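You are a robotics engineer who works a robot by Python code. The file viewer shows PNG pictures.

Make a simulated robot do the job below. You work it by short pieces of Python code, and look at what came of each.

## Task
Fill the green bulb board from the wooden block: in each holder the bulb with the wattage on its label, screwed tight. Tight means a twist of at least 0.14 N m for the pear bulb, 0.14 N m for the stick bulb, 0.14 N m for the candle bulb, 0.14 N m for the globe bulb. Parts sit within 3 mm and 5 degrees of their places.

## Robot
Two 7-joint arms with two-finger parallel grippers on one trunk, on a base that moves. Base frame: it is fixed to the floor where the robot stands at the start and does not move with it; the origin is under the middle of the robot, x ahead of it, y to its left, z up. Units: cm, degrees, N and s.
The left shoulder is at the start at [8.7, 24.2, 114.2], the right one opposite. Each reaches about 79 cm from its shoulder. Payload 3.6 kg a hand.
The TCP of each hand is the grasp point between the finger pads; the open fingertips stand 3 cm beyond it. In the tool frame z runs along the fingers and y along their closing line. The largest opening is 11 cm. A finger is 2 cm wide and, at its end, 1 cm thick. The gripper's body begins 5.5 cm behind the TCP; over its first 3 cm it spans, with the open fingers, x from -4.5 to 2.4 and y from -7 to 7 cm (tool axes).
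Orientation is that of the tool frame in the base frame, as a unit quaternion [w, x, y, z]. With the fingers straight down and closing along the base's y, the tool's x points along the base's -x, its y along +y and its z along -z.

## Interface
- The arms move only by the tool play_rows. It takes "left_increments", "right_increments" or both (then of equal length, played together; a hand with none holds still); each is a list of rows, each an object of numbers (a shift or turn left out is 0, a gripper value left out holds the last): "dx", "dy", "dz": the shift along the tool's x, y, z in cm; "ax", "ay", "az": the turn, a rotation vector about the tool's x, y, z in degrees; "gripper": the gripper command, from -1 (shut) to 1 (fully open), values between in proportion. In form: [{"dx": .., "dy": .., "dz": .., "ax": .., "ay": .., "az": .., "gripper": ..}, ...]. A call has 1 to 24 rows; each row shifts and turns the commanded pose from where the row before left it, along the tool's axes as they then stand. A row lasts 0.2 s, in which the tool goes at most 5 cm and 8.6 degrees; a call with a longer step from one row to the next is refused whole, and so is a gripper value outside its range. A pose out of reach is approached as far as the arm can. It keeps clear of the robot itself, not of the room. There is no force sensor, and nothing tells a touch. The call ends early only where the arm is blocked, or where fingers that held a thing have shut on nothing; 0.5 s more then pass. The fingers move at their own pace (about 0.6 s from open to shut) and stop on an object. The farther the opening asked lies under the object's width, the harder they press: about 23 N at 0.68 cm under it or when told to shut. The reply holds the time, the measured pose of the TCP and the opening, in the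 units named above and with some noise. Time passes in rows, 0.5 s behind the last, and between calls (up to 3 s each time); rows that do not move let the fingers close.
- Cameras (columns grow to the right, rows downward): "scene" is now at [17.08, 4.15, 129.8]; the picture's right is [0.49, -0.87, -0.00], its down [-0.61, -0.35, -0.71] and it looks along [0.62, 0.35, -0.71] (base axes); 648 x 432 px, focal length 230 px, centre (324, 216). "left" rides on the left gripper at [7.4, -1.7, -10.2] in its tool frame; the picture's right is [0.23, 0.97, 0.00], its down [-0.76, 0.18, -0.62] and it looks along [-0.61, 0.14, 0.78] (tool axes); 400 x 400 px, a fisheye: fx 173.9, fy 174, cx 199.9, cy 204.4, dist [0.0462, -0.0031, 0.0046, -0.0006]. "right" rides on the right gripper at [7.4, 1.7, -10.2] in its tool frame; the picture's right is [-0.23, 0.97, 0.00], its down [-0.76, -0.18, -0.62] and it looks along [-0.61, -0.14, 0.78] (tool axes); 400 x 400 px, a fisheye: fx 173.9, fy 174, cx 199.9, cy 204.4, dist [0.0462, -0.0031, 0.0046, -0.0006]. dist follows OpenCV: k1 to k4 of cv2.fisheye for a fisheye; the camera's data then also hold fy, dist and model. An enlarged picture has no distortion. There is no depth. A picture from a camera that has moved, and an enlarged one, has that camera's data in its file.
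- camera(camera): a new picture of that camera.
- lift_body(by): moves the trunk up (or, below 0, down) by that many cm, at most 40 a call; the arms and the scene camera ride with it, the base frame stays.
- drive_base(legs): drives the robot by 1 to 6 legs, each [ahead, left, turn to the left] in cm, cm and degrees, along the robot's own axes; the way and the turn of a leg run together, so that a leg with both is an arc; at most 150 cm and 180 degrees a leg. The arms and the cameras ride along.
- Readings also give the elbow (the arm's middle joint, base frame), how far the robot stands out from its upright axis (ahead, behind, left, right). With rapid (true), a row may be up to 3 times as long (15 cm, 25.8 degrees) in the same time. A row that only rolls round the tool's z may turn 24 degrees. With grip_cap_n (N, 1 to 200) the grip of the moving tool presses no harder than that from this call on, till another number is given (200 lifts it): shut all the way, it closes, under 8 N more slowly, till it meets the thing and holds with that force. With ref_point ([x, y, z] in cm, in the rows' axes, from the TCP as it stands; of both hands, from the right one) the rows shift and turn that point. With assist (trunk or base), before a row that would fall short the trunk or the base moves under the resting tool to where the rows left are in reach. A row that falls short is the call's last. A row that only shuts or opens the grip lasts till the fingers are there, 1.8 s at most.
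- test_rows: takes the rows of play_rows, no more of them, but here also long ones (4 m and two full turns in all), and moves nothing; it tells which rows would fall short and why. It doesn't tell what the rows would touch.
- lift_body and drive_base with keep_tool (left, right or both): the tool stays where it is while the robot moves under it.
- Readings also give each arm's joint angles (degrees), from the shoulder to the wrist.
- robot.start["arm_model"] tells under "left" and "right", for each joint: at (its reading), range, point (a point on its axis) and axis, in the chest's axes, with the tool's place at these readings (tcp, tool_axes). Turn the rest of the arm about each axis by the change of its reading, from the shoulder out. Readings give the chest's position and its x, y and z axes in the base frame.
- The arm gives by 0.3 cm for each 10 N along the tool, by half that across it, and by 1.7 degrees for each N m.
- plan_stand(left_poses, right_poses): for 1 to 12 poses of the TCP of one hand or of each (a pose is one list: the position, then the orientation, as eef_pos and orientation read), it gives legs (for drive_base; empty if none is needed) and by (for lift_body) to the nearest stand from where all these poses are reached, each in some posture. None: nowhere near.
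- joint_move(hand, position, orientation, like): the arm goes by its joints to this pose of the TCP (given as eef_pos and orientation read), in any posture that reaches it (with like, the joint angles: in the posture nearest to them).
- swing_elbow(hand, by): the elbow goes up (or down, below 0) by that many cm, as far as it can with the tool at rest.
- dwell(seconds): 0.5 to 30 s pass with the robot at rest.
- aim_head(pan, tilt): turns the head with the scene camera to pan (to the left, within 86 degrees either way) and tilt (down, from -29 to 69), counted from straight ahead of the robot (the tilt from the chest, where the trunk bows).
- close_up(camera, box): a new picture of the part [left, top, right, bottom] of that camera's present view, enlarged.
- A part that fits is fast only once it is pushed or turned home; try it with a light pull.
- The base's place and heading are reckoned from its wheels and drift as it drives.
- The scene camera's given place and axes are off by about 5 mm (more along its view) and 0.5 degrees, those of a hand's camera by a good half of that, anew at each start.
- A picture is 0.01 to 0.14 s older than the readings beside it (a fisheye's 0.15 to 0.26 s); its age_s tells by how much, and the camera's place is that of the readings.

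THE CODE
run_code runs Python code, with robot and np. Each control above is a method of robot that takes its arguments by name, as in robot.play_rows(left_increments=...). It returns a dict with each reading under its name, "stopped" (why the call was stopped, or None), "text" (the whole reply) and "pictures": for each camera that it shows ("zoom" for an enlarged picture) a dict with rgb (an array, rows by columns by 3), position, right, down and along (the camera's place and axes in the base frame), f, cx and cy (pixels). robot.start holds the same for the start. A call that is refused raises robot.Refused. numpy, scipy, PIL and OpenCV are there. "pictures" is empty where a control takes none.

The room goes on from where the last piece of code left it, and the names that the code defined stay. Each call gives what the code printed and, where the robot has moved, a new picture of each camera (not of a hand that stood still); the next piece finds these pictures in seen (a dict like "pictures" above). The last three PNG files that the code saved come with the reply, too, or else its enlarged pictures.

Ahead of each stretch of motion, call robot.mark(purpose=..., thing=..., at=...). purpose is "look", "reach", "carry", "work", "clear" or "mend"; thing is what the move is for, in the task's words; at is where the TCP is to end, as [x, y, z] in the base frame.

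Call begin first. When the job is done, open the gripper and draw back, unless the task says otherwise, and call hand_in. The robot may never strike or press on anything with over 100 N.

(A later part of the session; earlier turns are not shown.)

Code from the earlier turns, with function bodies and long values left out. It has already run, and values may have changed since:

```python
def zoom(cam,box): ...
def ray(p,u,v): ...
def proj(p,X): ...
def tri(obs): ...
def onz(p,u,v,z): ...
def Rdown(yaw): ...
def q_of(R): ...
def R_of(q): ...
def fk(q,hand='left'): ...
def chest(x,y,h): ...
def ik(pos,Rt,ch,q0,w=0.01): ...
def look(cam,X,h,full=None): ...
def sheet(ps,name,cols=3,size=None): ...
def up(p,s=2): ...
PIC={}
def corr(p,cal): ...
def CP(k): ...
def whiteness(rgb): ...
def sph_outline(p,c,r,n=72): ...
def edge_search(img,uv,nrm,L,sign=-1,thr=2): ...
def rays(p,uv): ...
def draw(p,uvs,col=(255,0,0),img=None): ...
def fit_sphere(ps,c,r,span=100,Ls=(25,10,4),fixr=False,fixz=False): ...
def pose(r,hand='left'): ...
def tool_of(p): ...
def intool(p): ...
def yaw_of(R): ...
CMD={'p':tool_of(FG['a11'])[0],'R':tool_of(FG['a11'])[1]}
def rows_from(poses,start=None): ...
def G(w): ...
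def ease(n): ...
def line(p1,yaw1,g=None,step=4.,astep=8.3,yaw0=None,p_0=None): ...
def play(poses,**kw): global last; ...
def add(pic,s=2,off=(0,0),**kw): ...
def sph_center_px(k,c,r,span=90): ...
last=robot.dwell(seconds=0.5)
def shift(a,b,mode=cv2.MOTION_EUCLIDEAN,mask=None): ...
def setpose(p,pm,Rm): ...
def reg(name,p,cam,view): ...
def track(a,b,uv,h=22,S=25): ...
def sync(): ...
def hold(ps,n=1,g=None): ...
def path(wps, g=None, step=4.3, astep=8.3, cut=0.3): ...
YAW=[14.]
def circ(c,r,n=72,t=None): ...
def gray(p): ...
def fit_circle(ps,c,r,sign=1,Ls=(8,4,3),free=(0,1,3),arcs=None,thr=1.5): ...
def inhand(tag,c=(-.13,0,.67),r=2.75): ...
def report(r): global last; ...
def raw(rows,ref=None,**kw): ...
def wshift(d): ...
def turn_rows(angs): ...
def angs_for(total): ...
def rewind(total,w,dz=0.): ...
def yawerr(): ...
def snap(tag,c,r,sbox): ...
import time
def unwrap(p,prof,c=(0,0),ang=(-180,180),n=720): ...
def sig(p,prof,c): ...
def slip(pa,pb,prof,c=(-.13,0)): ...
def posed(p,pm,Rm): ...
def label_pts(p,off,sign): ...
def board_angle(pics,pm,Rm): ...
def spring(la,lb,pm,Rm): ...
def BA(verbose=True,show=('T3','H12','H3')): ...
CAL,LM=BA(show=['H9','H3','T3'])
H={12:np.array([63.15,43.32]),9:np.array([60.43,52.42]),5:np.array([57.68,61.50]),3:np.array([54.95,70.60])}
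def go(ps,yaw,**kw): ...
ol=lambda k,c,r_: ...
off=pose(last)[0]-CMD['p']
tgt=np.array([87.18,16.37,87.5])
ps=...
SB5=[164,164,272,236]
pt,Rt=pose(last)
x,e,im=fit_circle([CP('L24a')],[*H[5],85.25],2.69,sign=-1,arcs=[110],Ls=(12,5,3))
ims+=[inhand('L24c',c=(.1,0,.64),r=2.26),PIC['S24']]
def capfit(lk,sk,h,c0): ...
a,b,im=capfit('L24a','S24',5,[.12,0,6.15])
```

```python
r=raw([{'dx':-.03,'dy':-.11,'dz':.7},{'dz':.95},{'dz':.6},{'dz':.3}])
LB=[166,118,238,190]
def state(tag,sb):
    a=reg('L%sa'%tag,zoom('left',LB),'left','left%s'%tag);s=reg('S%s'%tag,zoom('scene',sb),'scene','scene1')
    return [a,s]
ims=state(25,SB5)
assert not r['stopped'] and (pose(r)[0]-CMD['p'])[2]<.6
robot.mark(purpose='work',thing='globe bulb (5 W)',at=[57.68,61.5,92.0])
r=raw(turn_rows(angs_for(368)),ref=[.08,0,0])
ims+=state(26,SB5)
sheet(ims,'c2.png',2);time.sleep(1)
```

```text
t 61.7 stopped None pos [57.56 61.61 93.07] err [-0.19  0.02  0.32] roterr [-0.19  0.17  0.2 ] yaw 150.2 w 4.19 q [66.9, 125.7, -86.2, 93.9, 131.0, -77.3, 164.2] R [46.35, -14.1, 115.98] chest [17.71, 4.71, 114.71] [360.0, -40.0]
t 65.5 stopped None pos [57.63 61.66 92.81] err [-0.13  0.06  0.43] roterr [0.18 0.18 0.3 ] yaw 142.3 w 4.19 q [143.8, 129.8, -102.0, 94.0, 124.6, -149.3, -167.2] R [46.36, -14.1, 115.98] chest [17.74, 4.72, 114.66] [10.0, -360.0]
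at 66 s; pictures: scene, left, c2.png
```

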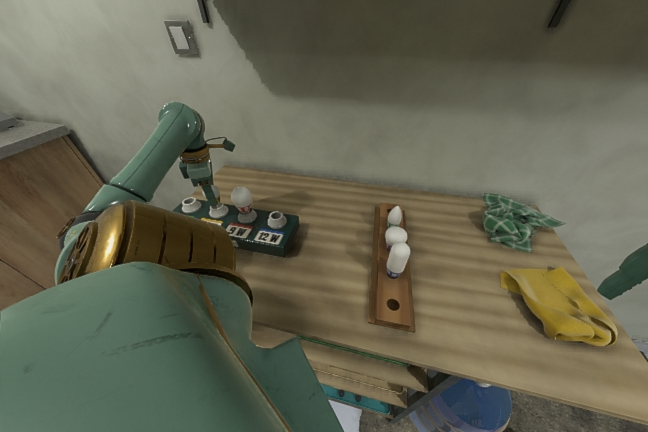

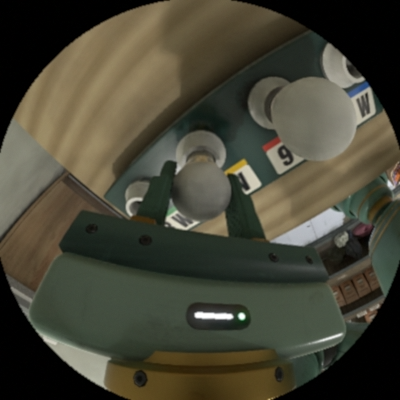

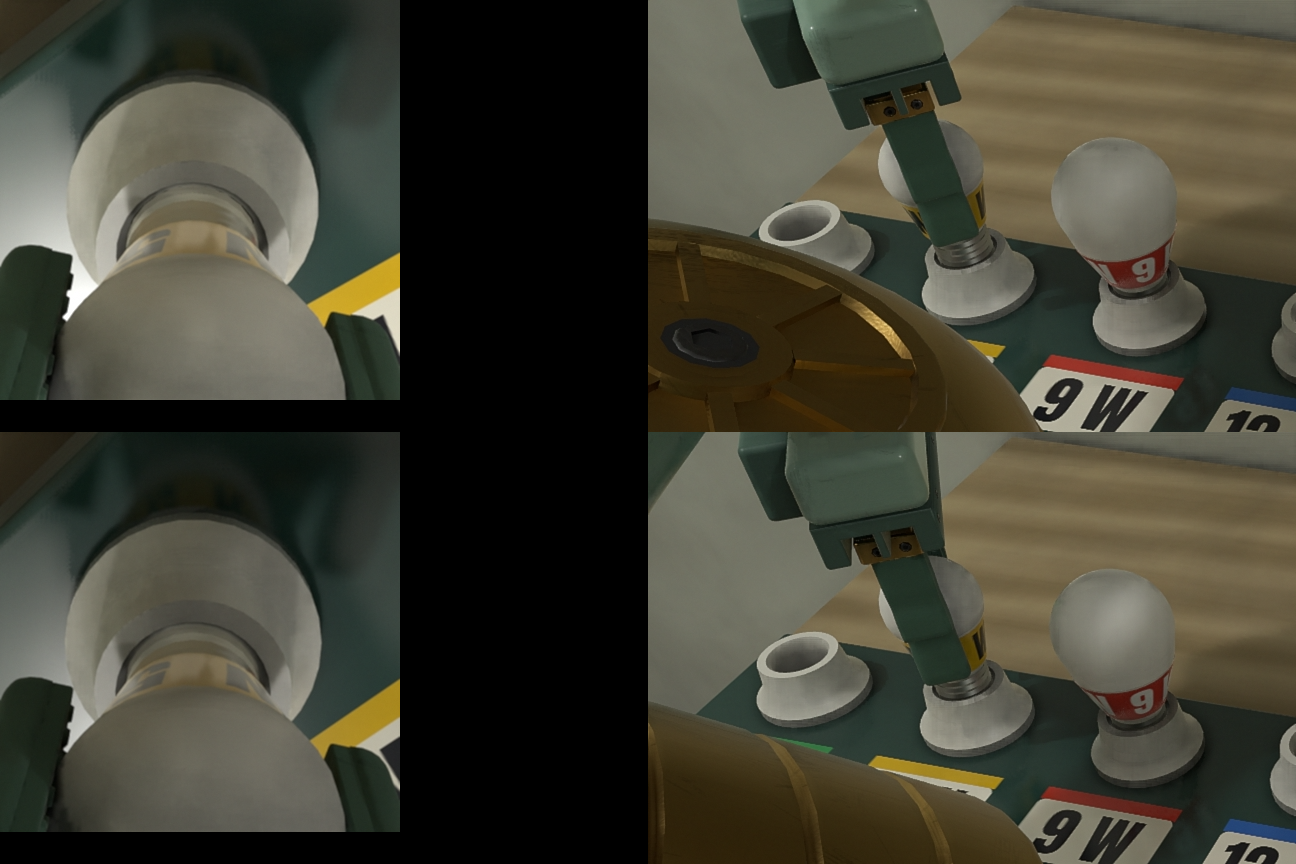

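```python
def rewind_rows(total,w,dz=0.,dx=0.,dy=0.):
    rows=[{'gripper':G(w)}]+[{'az':float(a)} for a in angs_for(-total)]+[{'dz':0.},{'gripper':-1}]
    rows[1].update(dz=dz,dx=dx,dy=dy);return rows
r=raw(rewind_rows(368,5.8,dz=-.15,dx=.08));ims=state(27,SB5)
assert not r['stopped'] and 3.9<r['left_grip_width']<4.5
inhand('L27c',c=(.05,0,.6),r=2.26)
r=raw(turn_rows(angs_for(368)));ims+=state(28,SB5)
sheet(ims,'d2.png',2);time.sleep(1)
```

```text
t 70.7 stopped None pos [57.73 61.49 92.63] err [-0.09 -0.06  0.1 ] roterr [-0.16  0.28  0.09] yaw 150.1 w 4.31 q [66.2, 125.6, -86.5, 93.9, 131.2, -76.2, 163.6] R [46.57, -14.19, 116.01] chest [17.99, 4.86, 114.45] [360.0, -40.0]
in hand [-0.   -0.04  0.42  2.26] 0.01
t 74.5 stopped None pos [57.63 61.51 92.2 ] err [-0.19 -0.04  0.04] roterr [0.07 0.22 0.08] yaw 142.1 w 4.31 q [143.4, 129.9, -102.4, 94.1, 123.5, -147.4, -168.7] R [46.56, -14.15, 116.03] chest [17.99, 4.9, 114.46] [10.0, -360.0]
at 74 s; pictures: scene, left, d2.png
```

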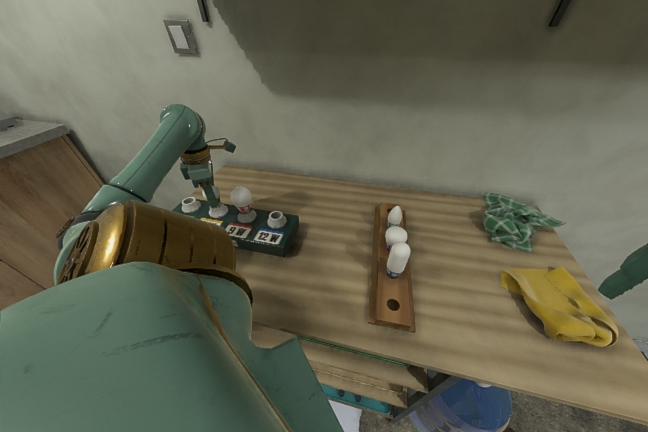

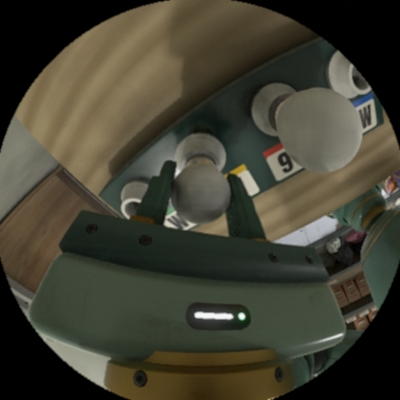

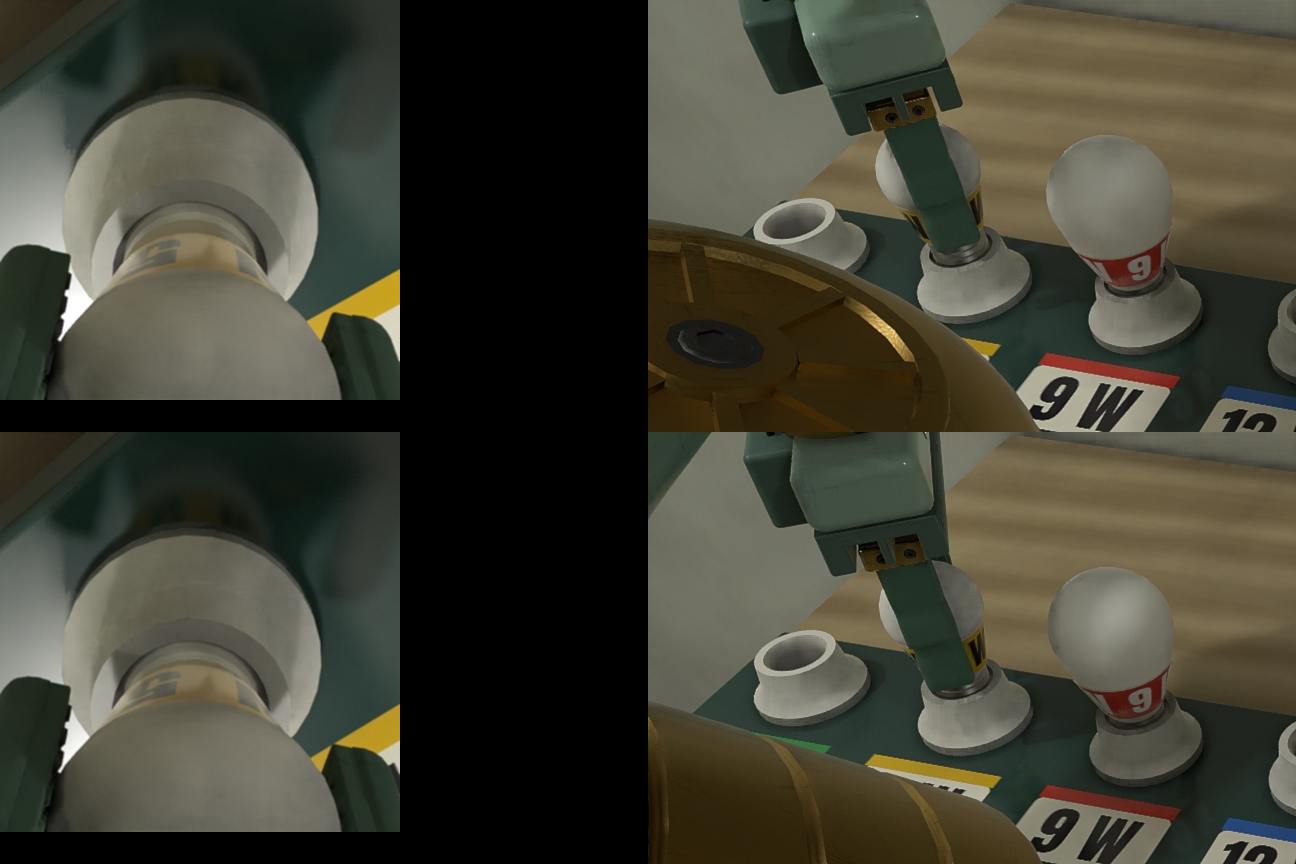

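```python
def foot(k,h):
    pt,Rt=PIC[k]['tool'];p=corr(dict(PIC[k],view=None),CAL)
    x,e,im=fit_circle([p],[*pt[:2],85.28],2.69,sign=-1,arcs=[100],Ls=(12,5,3));return Rt.inv().apply(x[:3]-pt),x[[0,1,3]],e
for k in ['L5a','L8a','L10a','L21_7','L25a','L26a','L27a','L28a']: print(k,foot(k,5))
f_=foot('L28a',5)[0]
r=raw(rewind_rows(370,5.8,dz=-.2,dx=float(np.clip(f_[0],-.15,.15)),dy=float(np.clip(f_[1],-.15,.15))));ims=state(29,SB5)
assert not r['stopped'] and 3.9<r['left_grip_width']<4.5
print(foot('L29a',5))
FINAL=turn_rows([12]+[24]*12+[20,14,10])+[{'az':8},{'az':7},{'az':5},{'az':3},{'az':1},{'az':0}]
print(sum(w['az'] for w in FINAL),len(FINAL))
r=raw(FINAL);ims+=state(30,SB5)
sheet(ims,'e2.png',2);time.sleep(1)
```

```text
L5a (array([ 0.05, -0.01,  8.46]), array([60.38, 52.43,  2.69]), 0.003)
L8a (array([-0.  ,  0.  ,  7.66]), array([60.59, 52.46,  2.7 ]), 0.003)
L10a (array([-0.03,  0.04,  7.39]), array([60.46, 52.34,  2.71]), 0.004)
L21_7 (array([0.04, 0.  , 7.12]), array([60.3 , 52.51,  2.71]), 0.005)
L25a (array([ 0.2 , -0.03,  7.79]), array([57.72, 61.52,  2.68]), 0.005)
L26a (array([ 0.15, -0.01,  7.53]), array([57.73, 61.6 ,  2.71]), 0.004)
L27a (array([ 0.  , -0.04,  7.35]), array([57.71, 61.5 ,  2.69]), 0.005)
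L28a (array([ 0.04, -0.03,  6.92]), array([57.65, 61.51,  2.68]), 0.004)
Traceback (most recent call last):
  File "code46", line 6, in <module>
    r=raw(rewind_rows(370,5.8,dz=-.2,dx=float(np.clip(f_[0],-.15,.15)),dy=float(np.clip(f_[1],-.15,.15))));ims=state(29,SB5)
  File "code26", line 9, in raw
    r=robot.play_rows(left_increments=rows,**kw)
Refused: row 2 steps farther than a row can; nothing moved
at 74 s; pictures: scene
```

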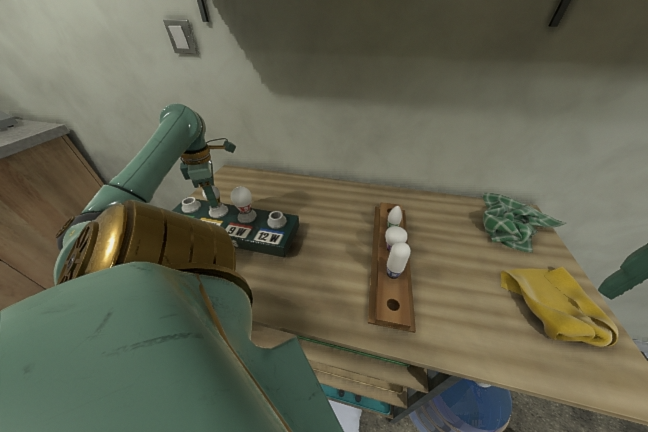

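```python
def rewind_rows(total,w,dz=0.,dx=0.,dy=0.):
    A=angs_for(-total)
    rows=[{'gripper':G(w)}]+[{'az':float(a),'dz':dz/len(A)} for a in A]+[{'dz':0.},{'gripper':-1}]
    rows[1].update(dx=float(np.clip(dx,-.13,.13)),dy=float(np.clip(dy,-.13,.13)));return rows
r=raw(rewind_rows(370,5.8,dz=-.2,dx=f_[0],dy=f_[1]));ims=state(29,SB5)
assert not r['stopped'] and 3.9<r['left_grip_width']<4.5
print(foot('L29a',5))
FINAL=turn_rows([12]+[24]*12+[20,14,10])+[{'az':8},{'az':7},{'az':5},{'az':3},{'az':1},{'az':0}]
print(sum(w['az'] for w in FINAL),len(FINAL))
r=raw(FINAL);ims+=state(30,SB5)
sheet(ims,'e2.png',2);time.sleep(1)
```

```text
t 79.6 stopped None pos [57.78 61.58 92.5 ] err [-0.09  0.04  0.14] roterr [ 0.06  0.22 -0.13] yaw 151.9 w 4.32 q [66.4, 125.2, -86.6, 93.9, 130.6, -76.2, 165.9] R [46.56, -14.2, 116.01] chest [17.8, 4.85, 114.6] [360.0, -40.0]
(array([-0.04, -0.02,  7.22]), array([57.72, 61.63,  2.68]), 0.004)
368.0 22
t 84.3 stopped None pos [57.85 61.36 92.11] err [-0.02 -0.18  0.1 ] roterr [-0.22  0.07  1.09] yaw 145.1 w 4.27 q [144.0, 130.0, -103.0, 93.8, 123.0, -147.1, -165.9] R [46.62, -14.21, 115.99] chest [17.78, 4.83, 114.56] [10.0, -360.0]
at 84 s; pictures: scene, left, e2.png
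```

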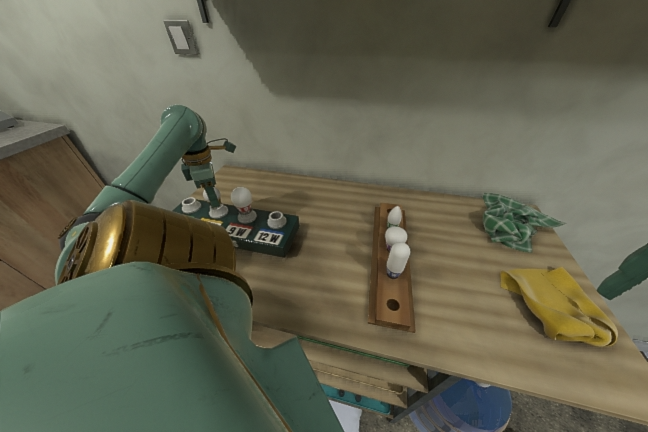

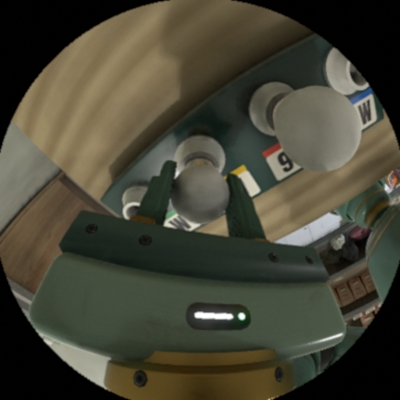

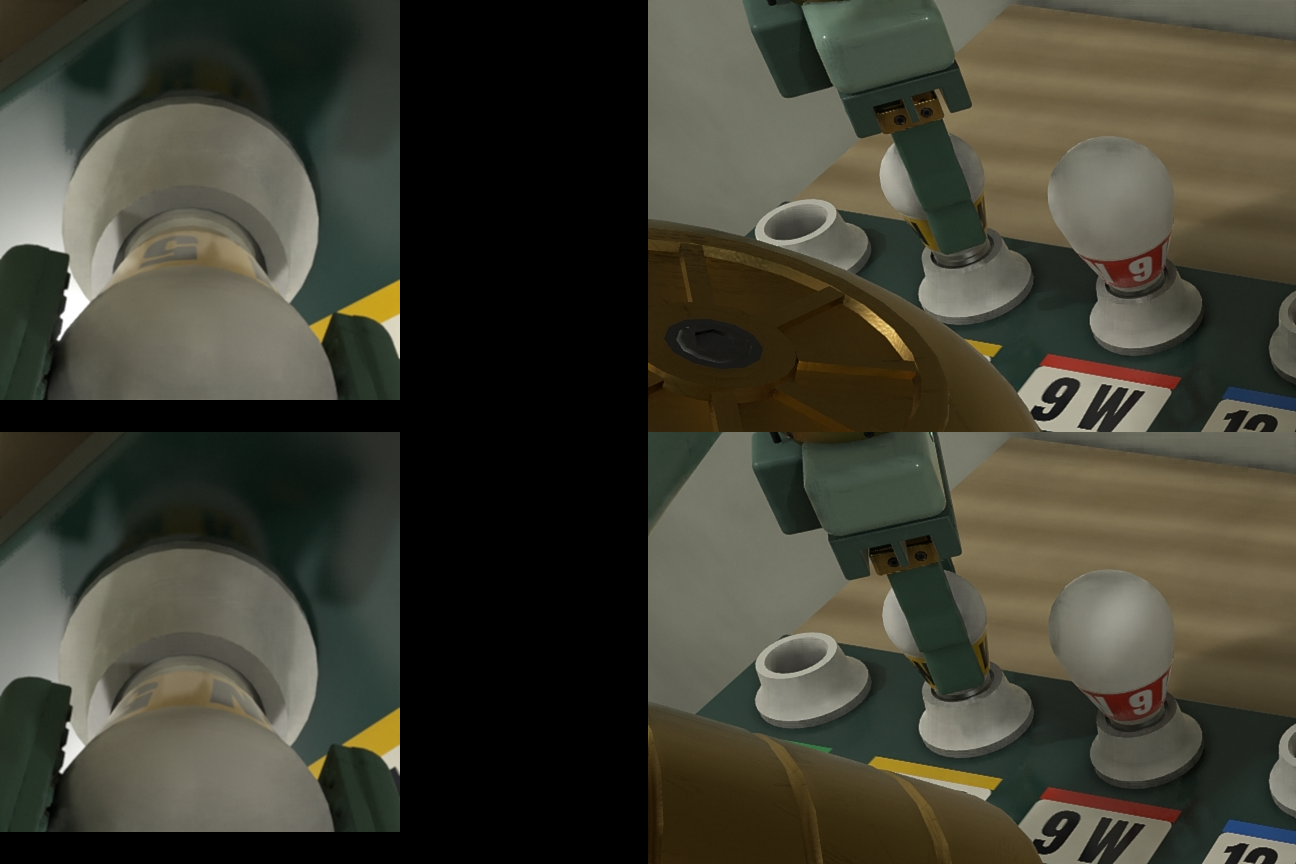

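```python
def release(BXs,tag,w,thing,sb):
    la=[reg('L%s_%d'%(tag,i),zoom('left',b),'left','left%s'%tag) for i,b in enumerate(BXs)]
    robot.mark(purpose='clear',thing=thing,at=[float(CMD['p'][0]),float(CMD['p'][1]),101.])
    r=raw([{'gripper':G(w)},{'dz':0}])
    lb=[reg('L%sr_%d'%(tag,i),zoom('left',b),'left','left%sr'%tag) for i,b in enumerate(BXs)]
    spring(la,lb,pose(last)[0],CMD['R'])
    return lb+state('%sr'%tag,sb)
ims=release([[220,134,292,206],[250,120,322,192],[326,76,396,146],[146,176,216,246]],31,6.0,'globe bulb (5 W)',SB5)
# candle shape from the stored views
sheet(ims[:5]+[PIC['L23b']],'f2.png',3);sheet([up(ims[5])],'f3.png',1);time.sleep(1)
```

```text
t 85.0 stopped None pos [57.84 61.55 92.14] err [-0.03  0.01  0.13] roterr [0.11 0.33 0.11] yaw 144.1 w 5.94 q [144.1, 129.7, -103.1, 93.5, 122.9, -147.6, -166.8] R [46.59, -14.05, 115.95] chest [17.9, 4.9, 114.54] [10.0, -360.0]
n 61 move [-0.    0.27 -0.03  0.18  0.38 -1.24] sd [0.01 0.01 0.02 0.06 0.09 0.03] -> twist 0.73 N m
at 85 s; pictures: scene, left, f2.png, f3.png
```

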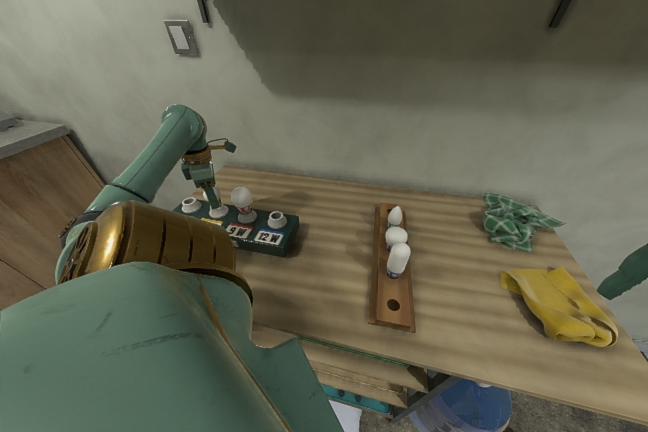

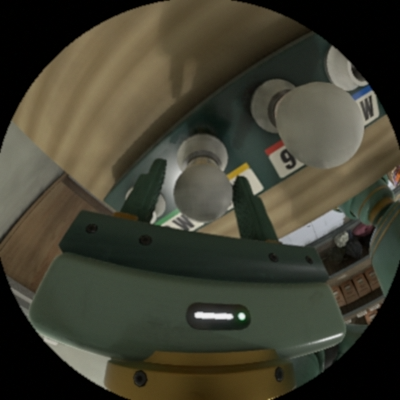

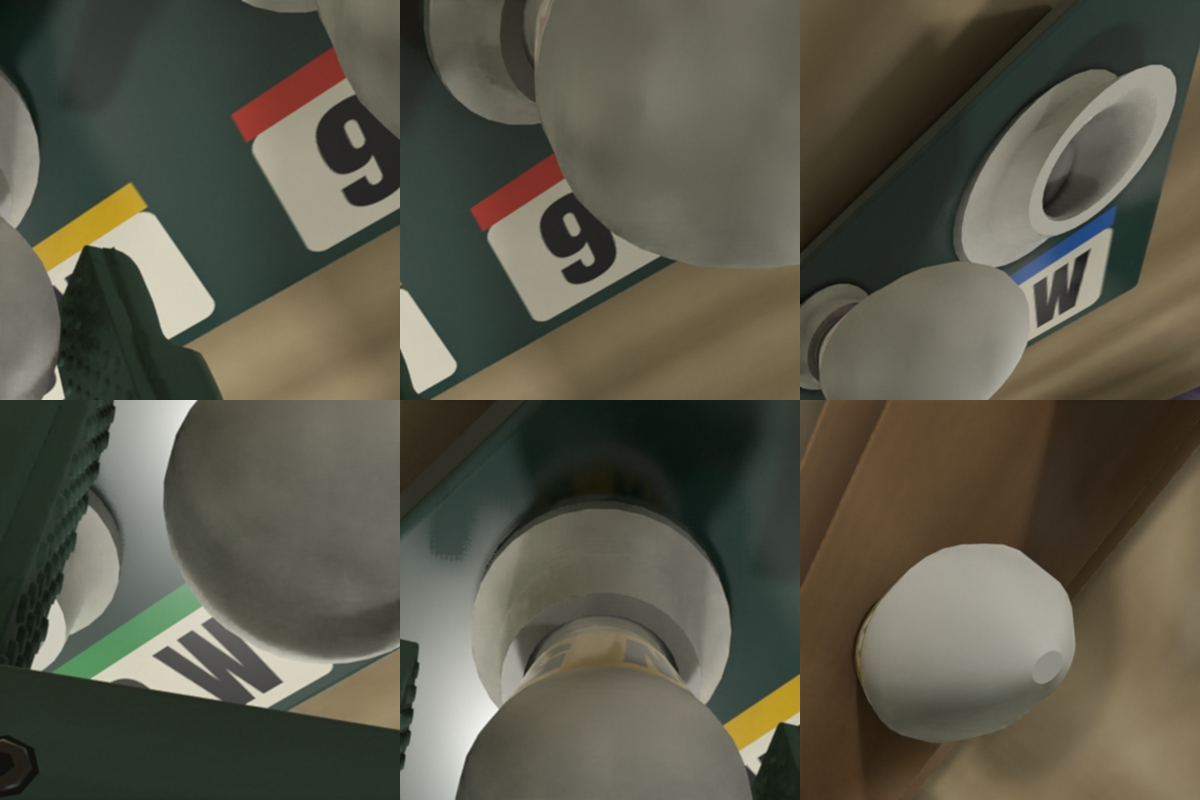

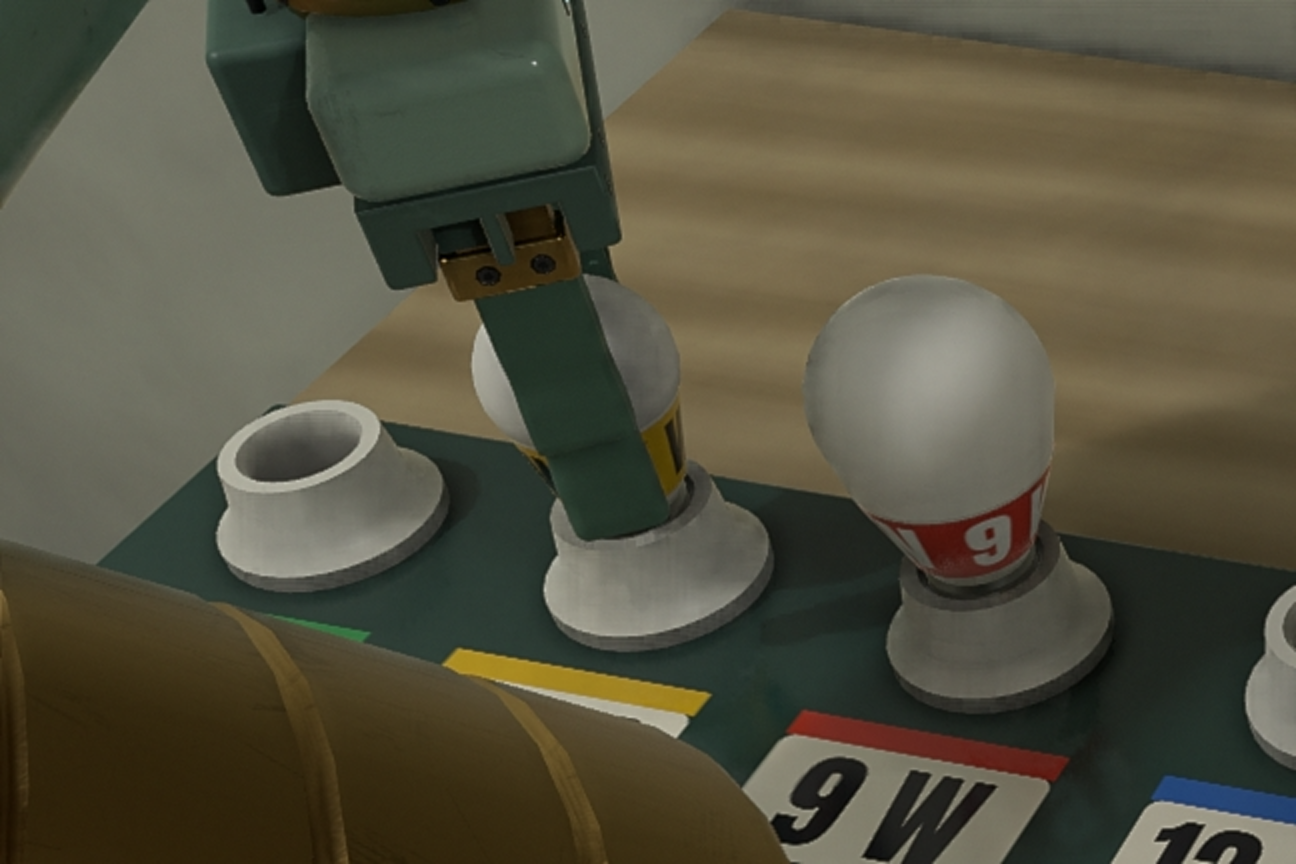

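```python
print('tip',tri([(CP('L22b'),228.5,242),(CP('L23b'),247,267),(CP('S22'),633/2,559/2)]))
ax=np.array([79.55,13.8])
for k,uvs in [('S22',[(570/2,590/2),(540/2,632/2),(519/2,678/2),(514/2,705/2),(512/2,740/2),(660/2,580/2),(675/2,620/2),(681/2,675/2),(675/2,720/2),(655/2,765/2)]),('Lblk3',[(127,258),(130,240),(135,220),(131,285),(208,262),(205,280),(204,225),(195,305)])]:
    for uv in uvs:
        o,d=ray(CP(k),*uv);t=((ax-o[:2])@d[:2])/(d[:2]@d[:2]);X=o+t*d;print(k,'z %.2f r %.2f'%(X[2],np.linalg.norm(X[:2]-ax)))
print(YAW,CMD['p'])
y0=YAW[0]
ps=hold(path([list(CMD['p'][:2])+[97.5,y0+14],[59.5,60.5,101.5,y0+28],[79,15.5,101,-58],[79.55,13.8,96.0,-44]],g=G(6.0),astep=8.5),2)
print(len(ps))
for p_ in ps[:10]: print(p_[0],round(yaw_of(p_[1])),round(np.linalg.norm(p_[0][:2]-H[9]),1))
print(robot.test_rows(left_increments=rows_from(ps))['text'])
```

```text
tip (array([79.54, 13.83, 91.23]), [0.1, 0.03, 0.11])
S22 z 89.98 r 1.29
S22 z 88.57 r 1.70
S22 z 87.06 r 1.91
S22 z 86.20 r 1.86
S22 z 85.09 r 1.71
S22 z 90.87 r 0.55
S22 z 89.87 r 1.11
S22 z 88.37 r 1.58
S22 z 87.01 r 1.75
S22 z 85.49 r 1.62
Lblk3 z 87.14 r 1.67
Lblk3 z 85.96 r 1.60
Lblk3 z 84.58 r 1.45
Lblk3 z 88.76 r 1.40
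Lblk3 z 87.22 r 1.91
Lblk3 z 88.33 r 1.78
Lblk3 z 84.77 r 1.75
Lblk3 z 89.78 r 1.35
[-216.0] [57.87 61.54 92.01]
24
[57.87 61.54 93.95] 149 9.5
[58.07 61.42 97.  ] 157 9.3
[58.74 60.98 99.61] 165 8.7
[ 59.89  58.79 100.3 ] 174 6.4
[ 61.09  56.27 100.62] -178 3.9
[ 62.3   53.65 100.84] -170 2.2
[ 63.51  50.99 101.02] -162 3.4
[ 64.73  48.27 101.14] -153 6.0
[ 65.96  45.53 101.22] -145 8.8
[ 67.18  42.74 101.26] -137 11.8
every row is in reach
at 85 s; pictures: scene
```

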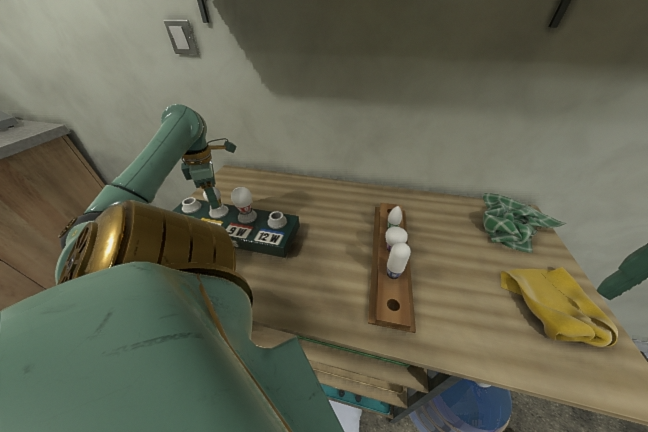

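```python
robot.mark(purpose='reach',thing='candle bulb (3 W)',at=[79.55,13.85,87.4])
r=go(ps,-44)
reg('L32a',zoom('left',[166,112,238,184]),'left','left32');reg('S32',zoom('scene',[345,175,453,247]),'scene','scene1')
pt,Rt=pose(last);pts=pt+Rt.apply([[a,s*3,z] for a in(-1,1) for s in (-1,1) for z in np.arange(-2,3.1,.5)])
model=np.r_[circ([79.55,13.85,87],1.8),circ([79.55,13.85,91.23],.22,12),circ([79.55,13.85,82.46],1.43,36)]
sheet([up(draw(CP('L32a'),proj(CP('L32a'),model))),up(draw(CP('S32'),proj(CP('S32'),np.r_[model,pts]))[:,100:500])],'g2.png',2);time.sleep(1)
```

```text
24 rows
t 90.0 stopped None pos [79.52 13.9  96.13] err [-0.03  0.1   0.13] roterr [0.02 0.36 0.21] yaw -43.8 w 5.94 q [97.0, 51.9, -82.1, 78.8, 125.6, -116.0, 49.0] R [46.59, -14.09, 115.95] chest [17.85, 4.8, 114.52] [240.0, -130.0]
at 90 s; pictures: scene, left, g2.png
```

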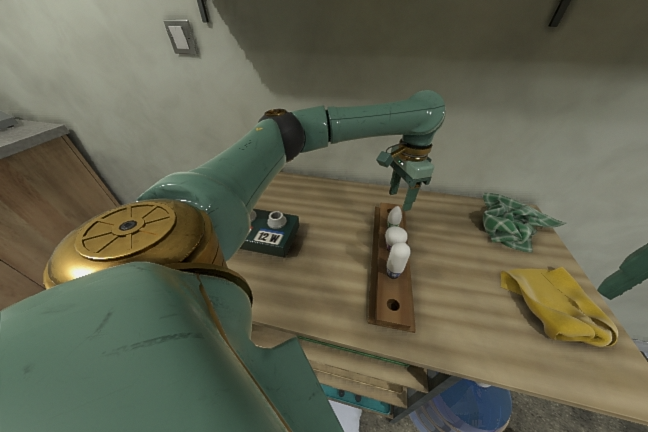

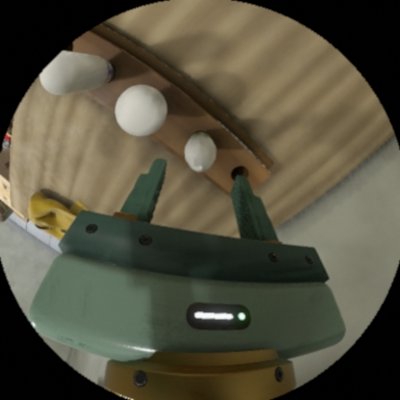

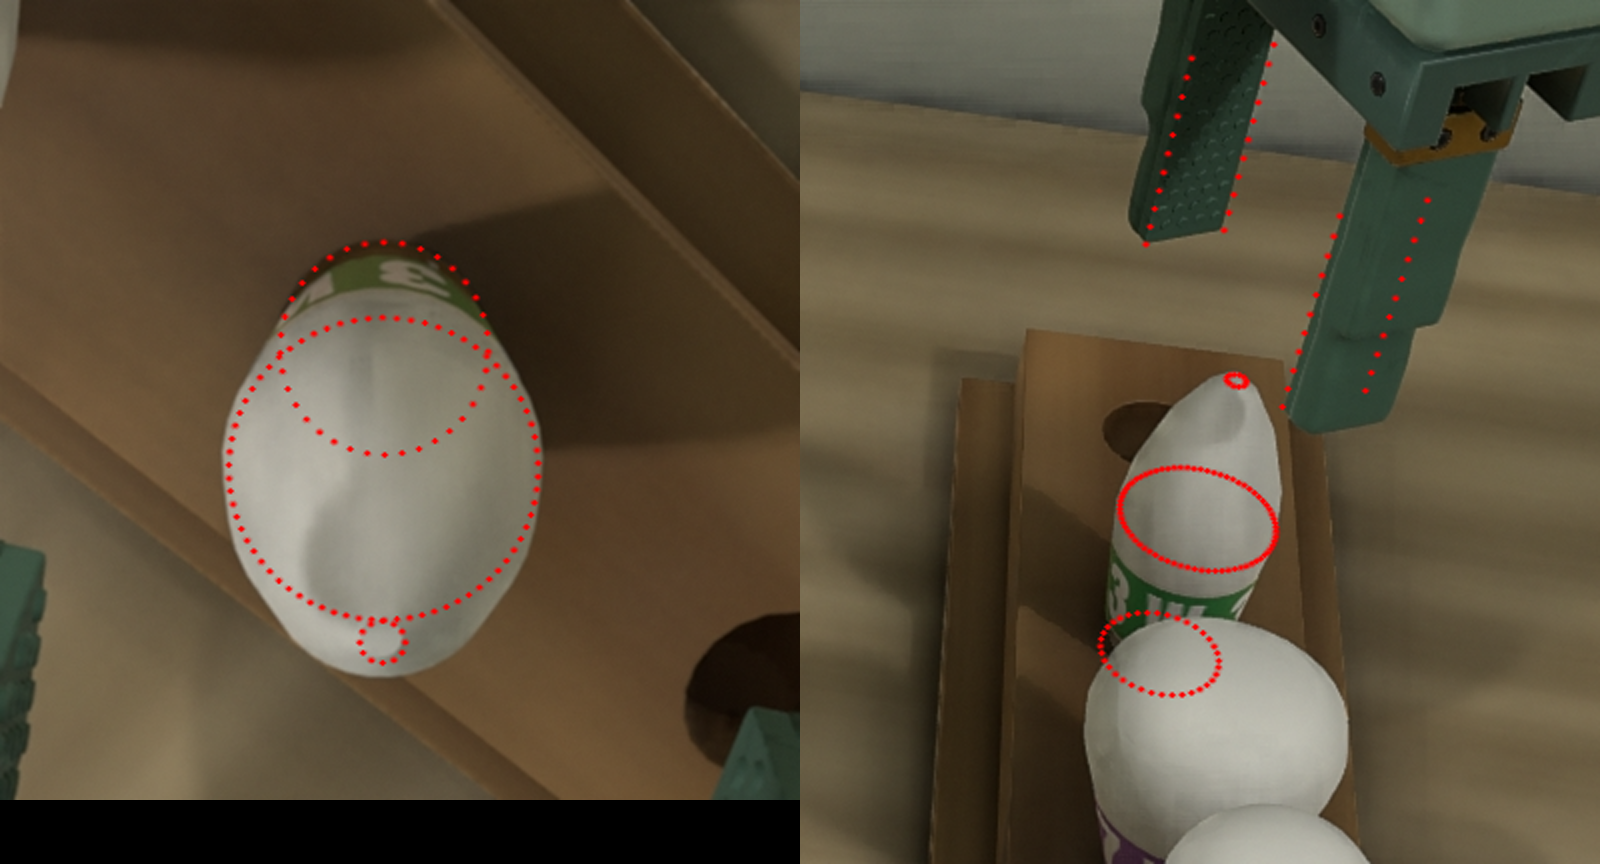

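```python
reg('L32b',zoom('left',[44,36,124,116]),'left','left32')
off=pose(last)[0]-CMD['p'];tgt=np.array([79.55,13.85,87.5])
r=go(hold(path([list(tgt-off)+[-20]],step=2.6),1,-1),-20)
reg('L33c',zoom('left',[145,135,265,255]),'left','left33')
pi=corr(intool(PIC['L33c']),CAL);model=np.r_[circ([0,0,.5],1.85),circ([0,0,-3.73],.22,12),circ([0,0,5.04],1.43,36)]
sheet([up(draw(pi,proj(pi,model))),zoom('scene',[345,175,453,247])],'h4.png',2);time.sleep(1)
```

```text
6 rows
t 92.3 stopped None pos [79.58 13.7  87.52] err [ 0.   -0.05  0.15] roterr [ 0.29  0.3  -0.04] yaw -20.0 w 3.52 q [88.5, 50.7, -84.5, 76.6, 115.2, -102.0, 65.2] R [46.6, -14.08, 115.95] chest [17.86, 4.81, 114.52] [240.0, -110.0]
at 92 s; pictures: scene, left, h4.png
```

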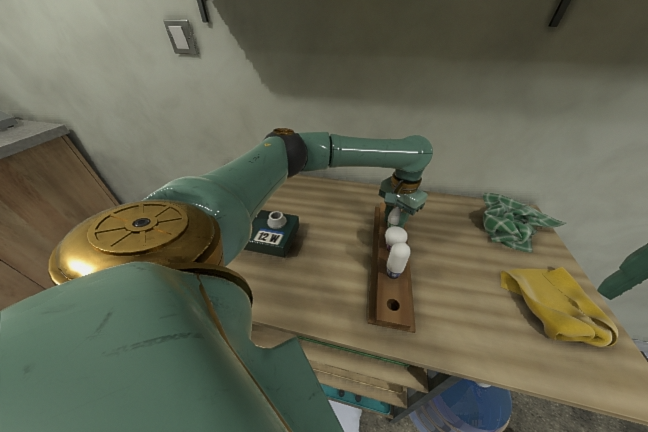

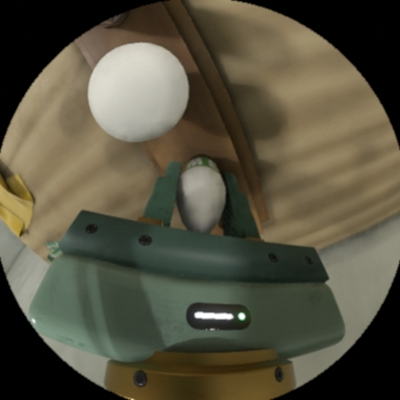

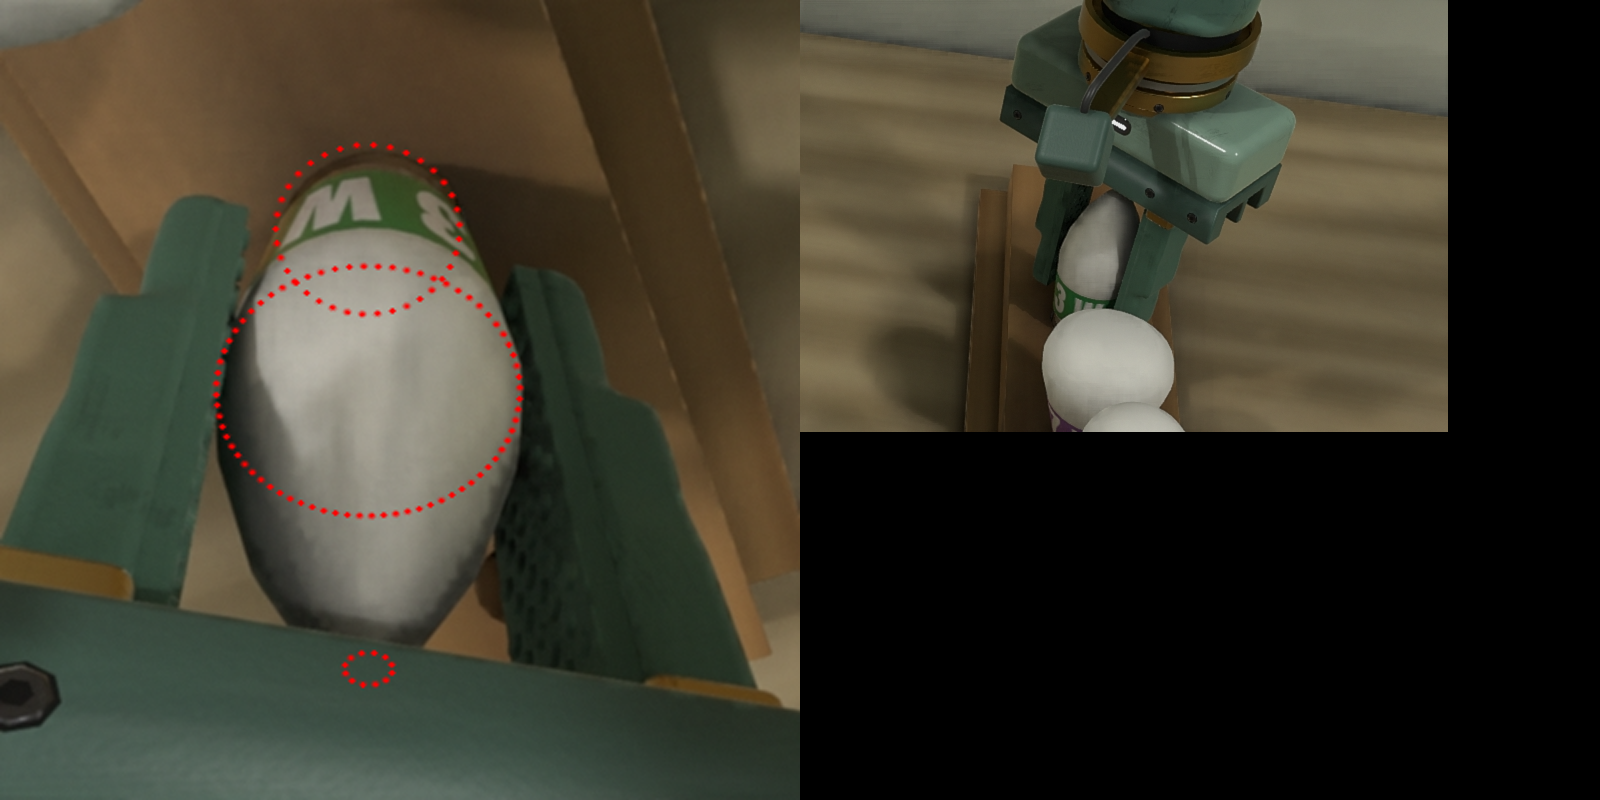

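```python
ps=hold(path([list(CMD['p'][:2])+[92,-12],[79.5,16.5,98,2],[68,68,100,112],[55.8,70.7,98.5,144],[55.08,70.66,95.1,152]],step=4.6,astep=8.5),2)
print(len(ps))
for p_ in ps: print(p_[0],round(yaw_of(p_[1])),[round(float(np.linalg.norm(p_[0][:2]-H[h])),1) for h in (9,5)])
assert len(ps)<=24
robot.mark(purpose='carry',thing='candle bulb (3 W)',at=[54.95,70.6,93.0])
r=go(ps,152)
SB3=[140,158,248,230]
state(34,SB3)
a,b,im=capfit('L34a','S34',3,[0,.1,5.85]);sheet([up(i,1.5) for i in im],'i2.png',2);time.sleep(1)
```

```text
24
[79.58 13.8  90.05] -15 [43.1, 52.5]
[79.55 14.75 94.1 ] -7 [42.2, 51.6]
[79.14 17.35 96.14] 1 [39.7, 49.1]
[78.42 20.81 96.91] 9 [36.4, 45.7]
[77.66 24.4  97.49] 18 [32.9, 42.1]
[76.87 28.06 97.95] 26 [29.4, 38.6]
[76.07 31.77 98.34] 34 [25.9, 35.0]
[75.24 35.54 98.64] 43 [22.5, 31.3]
[74.4  39.35 98.87] 51 [19.1, 27.7]
[73.54 43.21 99.04] 59 [16.0, 24.2]
[72.6  46.98 99.17] 67 [13.3, 20.8]
[71.57 50.62 99.28] 76 [11.3, 17.6]
[70.44 54.12 99.37] 84 [10.2, 14.7]
[69.22 57.49 99.44] 92 [10.1, 12.2]
[67.88 60.7  99.48] 100 [11.1, 10.2]
[66.45 63.78 99.49] 109 [12.9, 9.1]
[64.83 66.6  99.46] 117 [14.9, 8.8]
[62.85 68.91 99.35] 125 [16.7, 9.0]
[59.9  69.79 98.91] 133 [17.4, 8.6]
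[57.12 70.37 98.05] 142 [18.3, 8.9]
[55.46 70.66 96.62] 148 [18.9, 9.4]
[55.08 70.66 95.1 ] 152 [19.0, 9.5]
[55.08 70.66 95.1 ] 152 [19.0, 9.5]
[55.08 70.66 95.1 ] 152 [19.0, 9.5]
24 rows
t 97.2 stopped None pos [55.02 70.62 95.27] err [-0.06 -0.04  0.17] roterr [ 0.08  0.33 -0.13] yaw 151.9 w 3.52 q [103.0, 124.9, -89.8, 74.2, 124.7, -112.1, 165.4] R [46.57, -14.05, 115.98] chest [17.82, 4.85, 114.55] [360.0, -40.0]
rim [-0.04  0.07  7.77] 1.476 cap [0.09 0.07 5.91] 0.006 scene shift [2.02 0.48] to go [-0.13 -0.    2.32]
at 97 s; pictures: scene, left, i2.png
```

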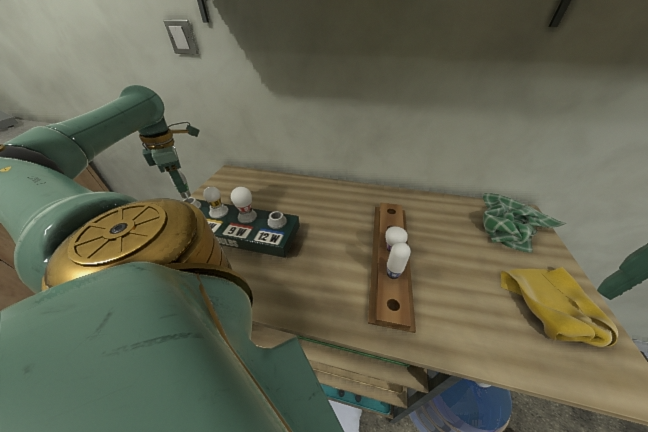

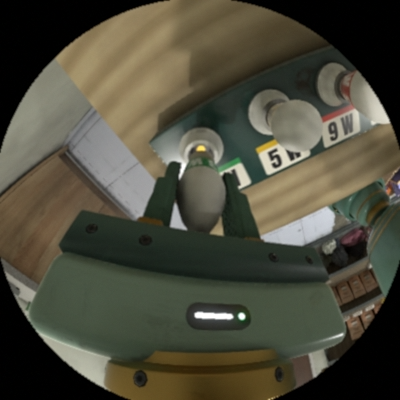

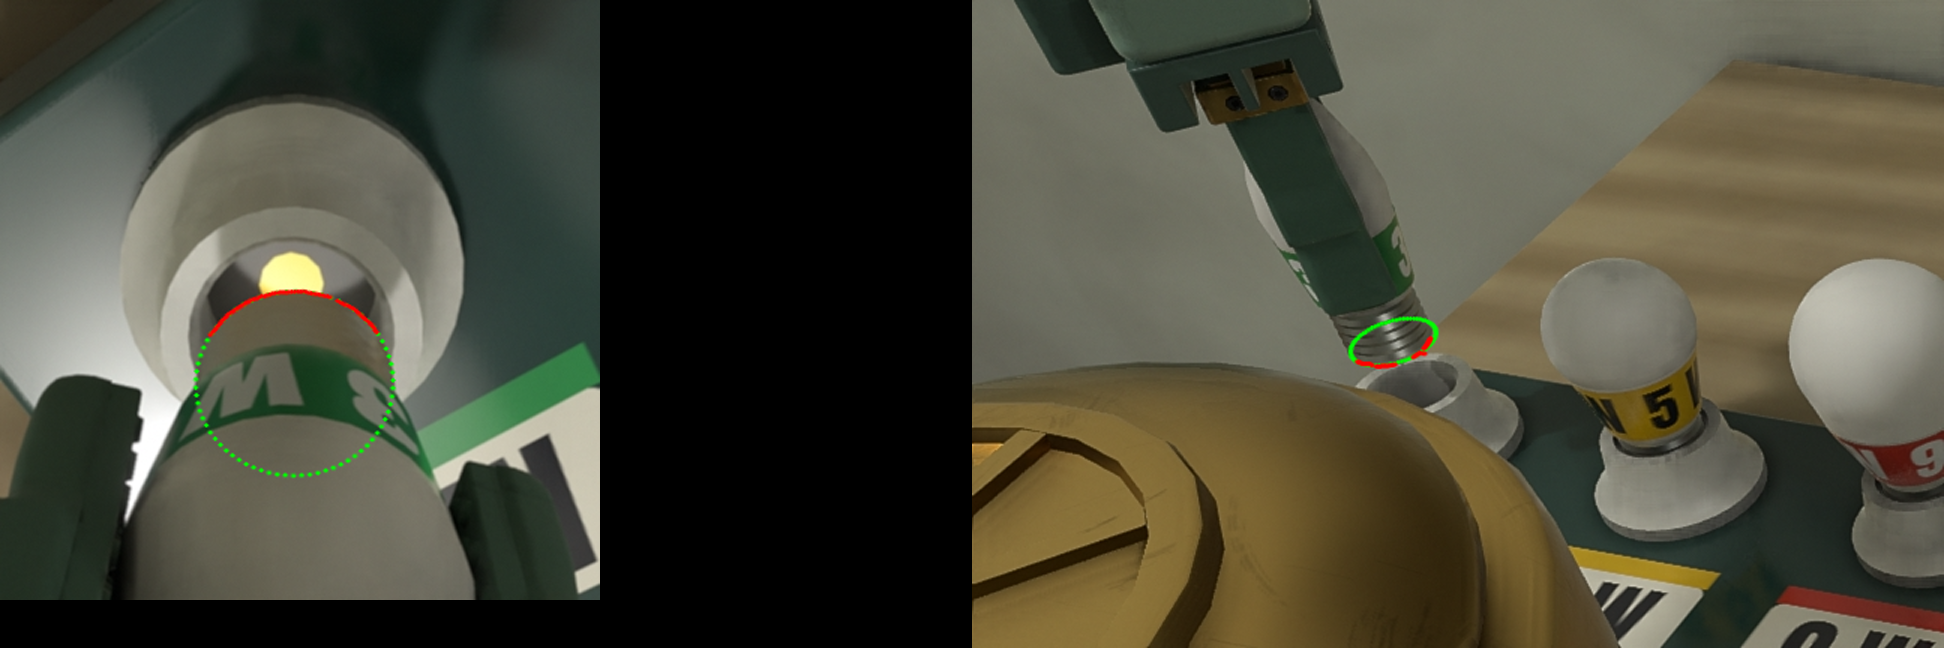

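```python
ins=[{'dx':-.06,'dy':.03,'dz':.65},{'dz':.9},{'dz':.55},{'dz':.3}]
t=robot.test_rows(left_increments=ins+turn_rows(angs_for(368)))['text'];print(t)
assert 'every row is in reach' in t
r=raw(ins);ims=state(35,SB3);print(foot('L35a',3))
assert not r['stopped'] and (pose(r)[0]-CMD['p'])[2]<.55
robot.mark(purpose='work',thing='candle bulb (3 W)',at=[54.95,70.6,92.0])
r=raw(turn_rows(angs_for(368)))
ims+=state(36,SB3);print(foot('L36a',3))
sheet(ims,'j2.png',2);time.sleep(1)
```

```text
left hand would fall short: row 21 (row 21: joint 6, 7 at its end (1 is at the shoulder); short by 0.2 cm and 6.0 degrees; another posture of the arm reaches the last pose; with assist the robot looks for a place from which the rows are in reach)
Traceback (most recent call last):
  File "code53", line 3, in <module>
    assert 'every row is in reach' in t
           ^^^^^^^^^^^^^^^^^^^^^^^^^^^^
AssertionError
at 97 s; pictures: scene
```

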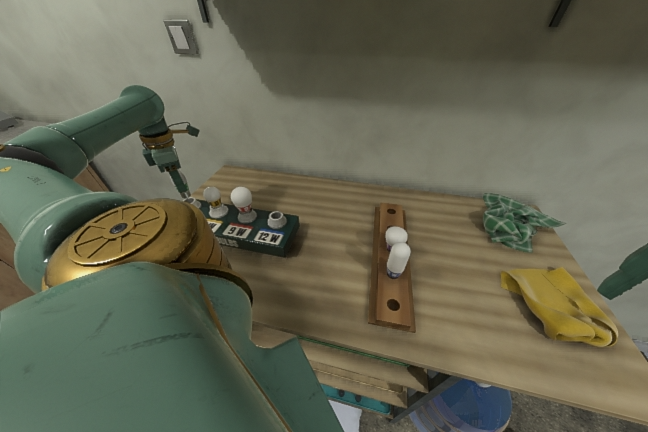

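```python
ins=[{'dx':-.06,'dy':.04,'dz':.45,'az':-7},{'dz':.6,'az':-8},{'dz':.6,'az':-7},{'dz':.45},{'dz':.3}]
t=robot.test_rows(left_increments=ins+turn_rows(angs_for(368)))['text'];print(t)
assert 'every row is in reach' in t
r=raw(ins);ims=state(35,SB3);print(foot('L35a',3))
assert not r['stopped'] and (pose(r)[0]-CMD['p'])[2]<.55
robot.mark(purpose='work',thing='candle bulb (3 W)',at=[54.95,70.6,92.0])
r=raw(turn_rows(angs_for(368)))
ims+=state(36,SB3);print(foot('L36a',3))
sheet(ims,'j2.png',2);time.sleep(1)
```

```text
every row is in reach
t 98.6 stopped None pos [54.91 70.69 92.93] err [-0.1   0.04  0.23] roterr [-0.1   0.23 -0.19] yaw 173.8 w 3.53 q [75.4, 124.1, -93.6, 74.2, 135.6, -84.1, 171.8] R [46.56, -14.07, 115.97] chest [17.82, 4.81, 114.5] [360.0, -20.0]
(array([ 0.12, -0.02,  7.65]), array([55.  , 70.69,  2.69]), 0.004)
t 102.4 stopped None pos [54.79 70.7  92.57] err [-0.22  0.05  0.24] roterr [-0.11  0.01 -0.14] yaw 165.9 w 3.5 q [143.8, 127.2, -93.9, 74.4, 113.1, -144.9, -167.3] R [46.56, -14.04, 115.98] chest [17.91, 4.9, 114.46] [10.0, -360.0]
(array([ 0.09, -0.02,  7.29]), array([54.88, 70.68,  2.69]), 0.004)
at 102 s; pictures: scene, left, j2.png
```

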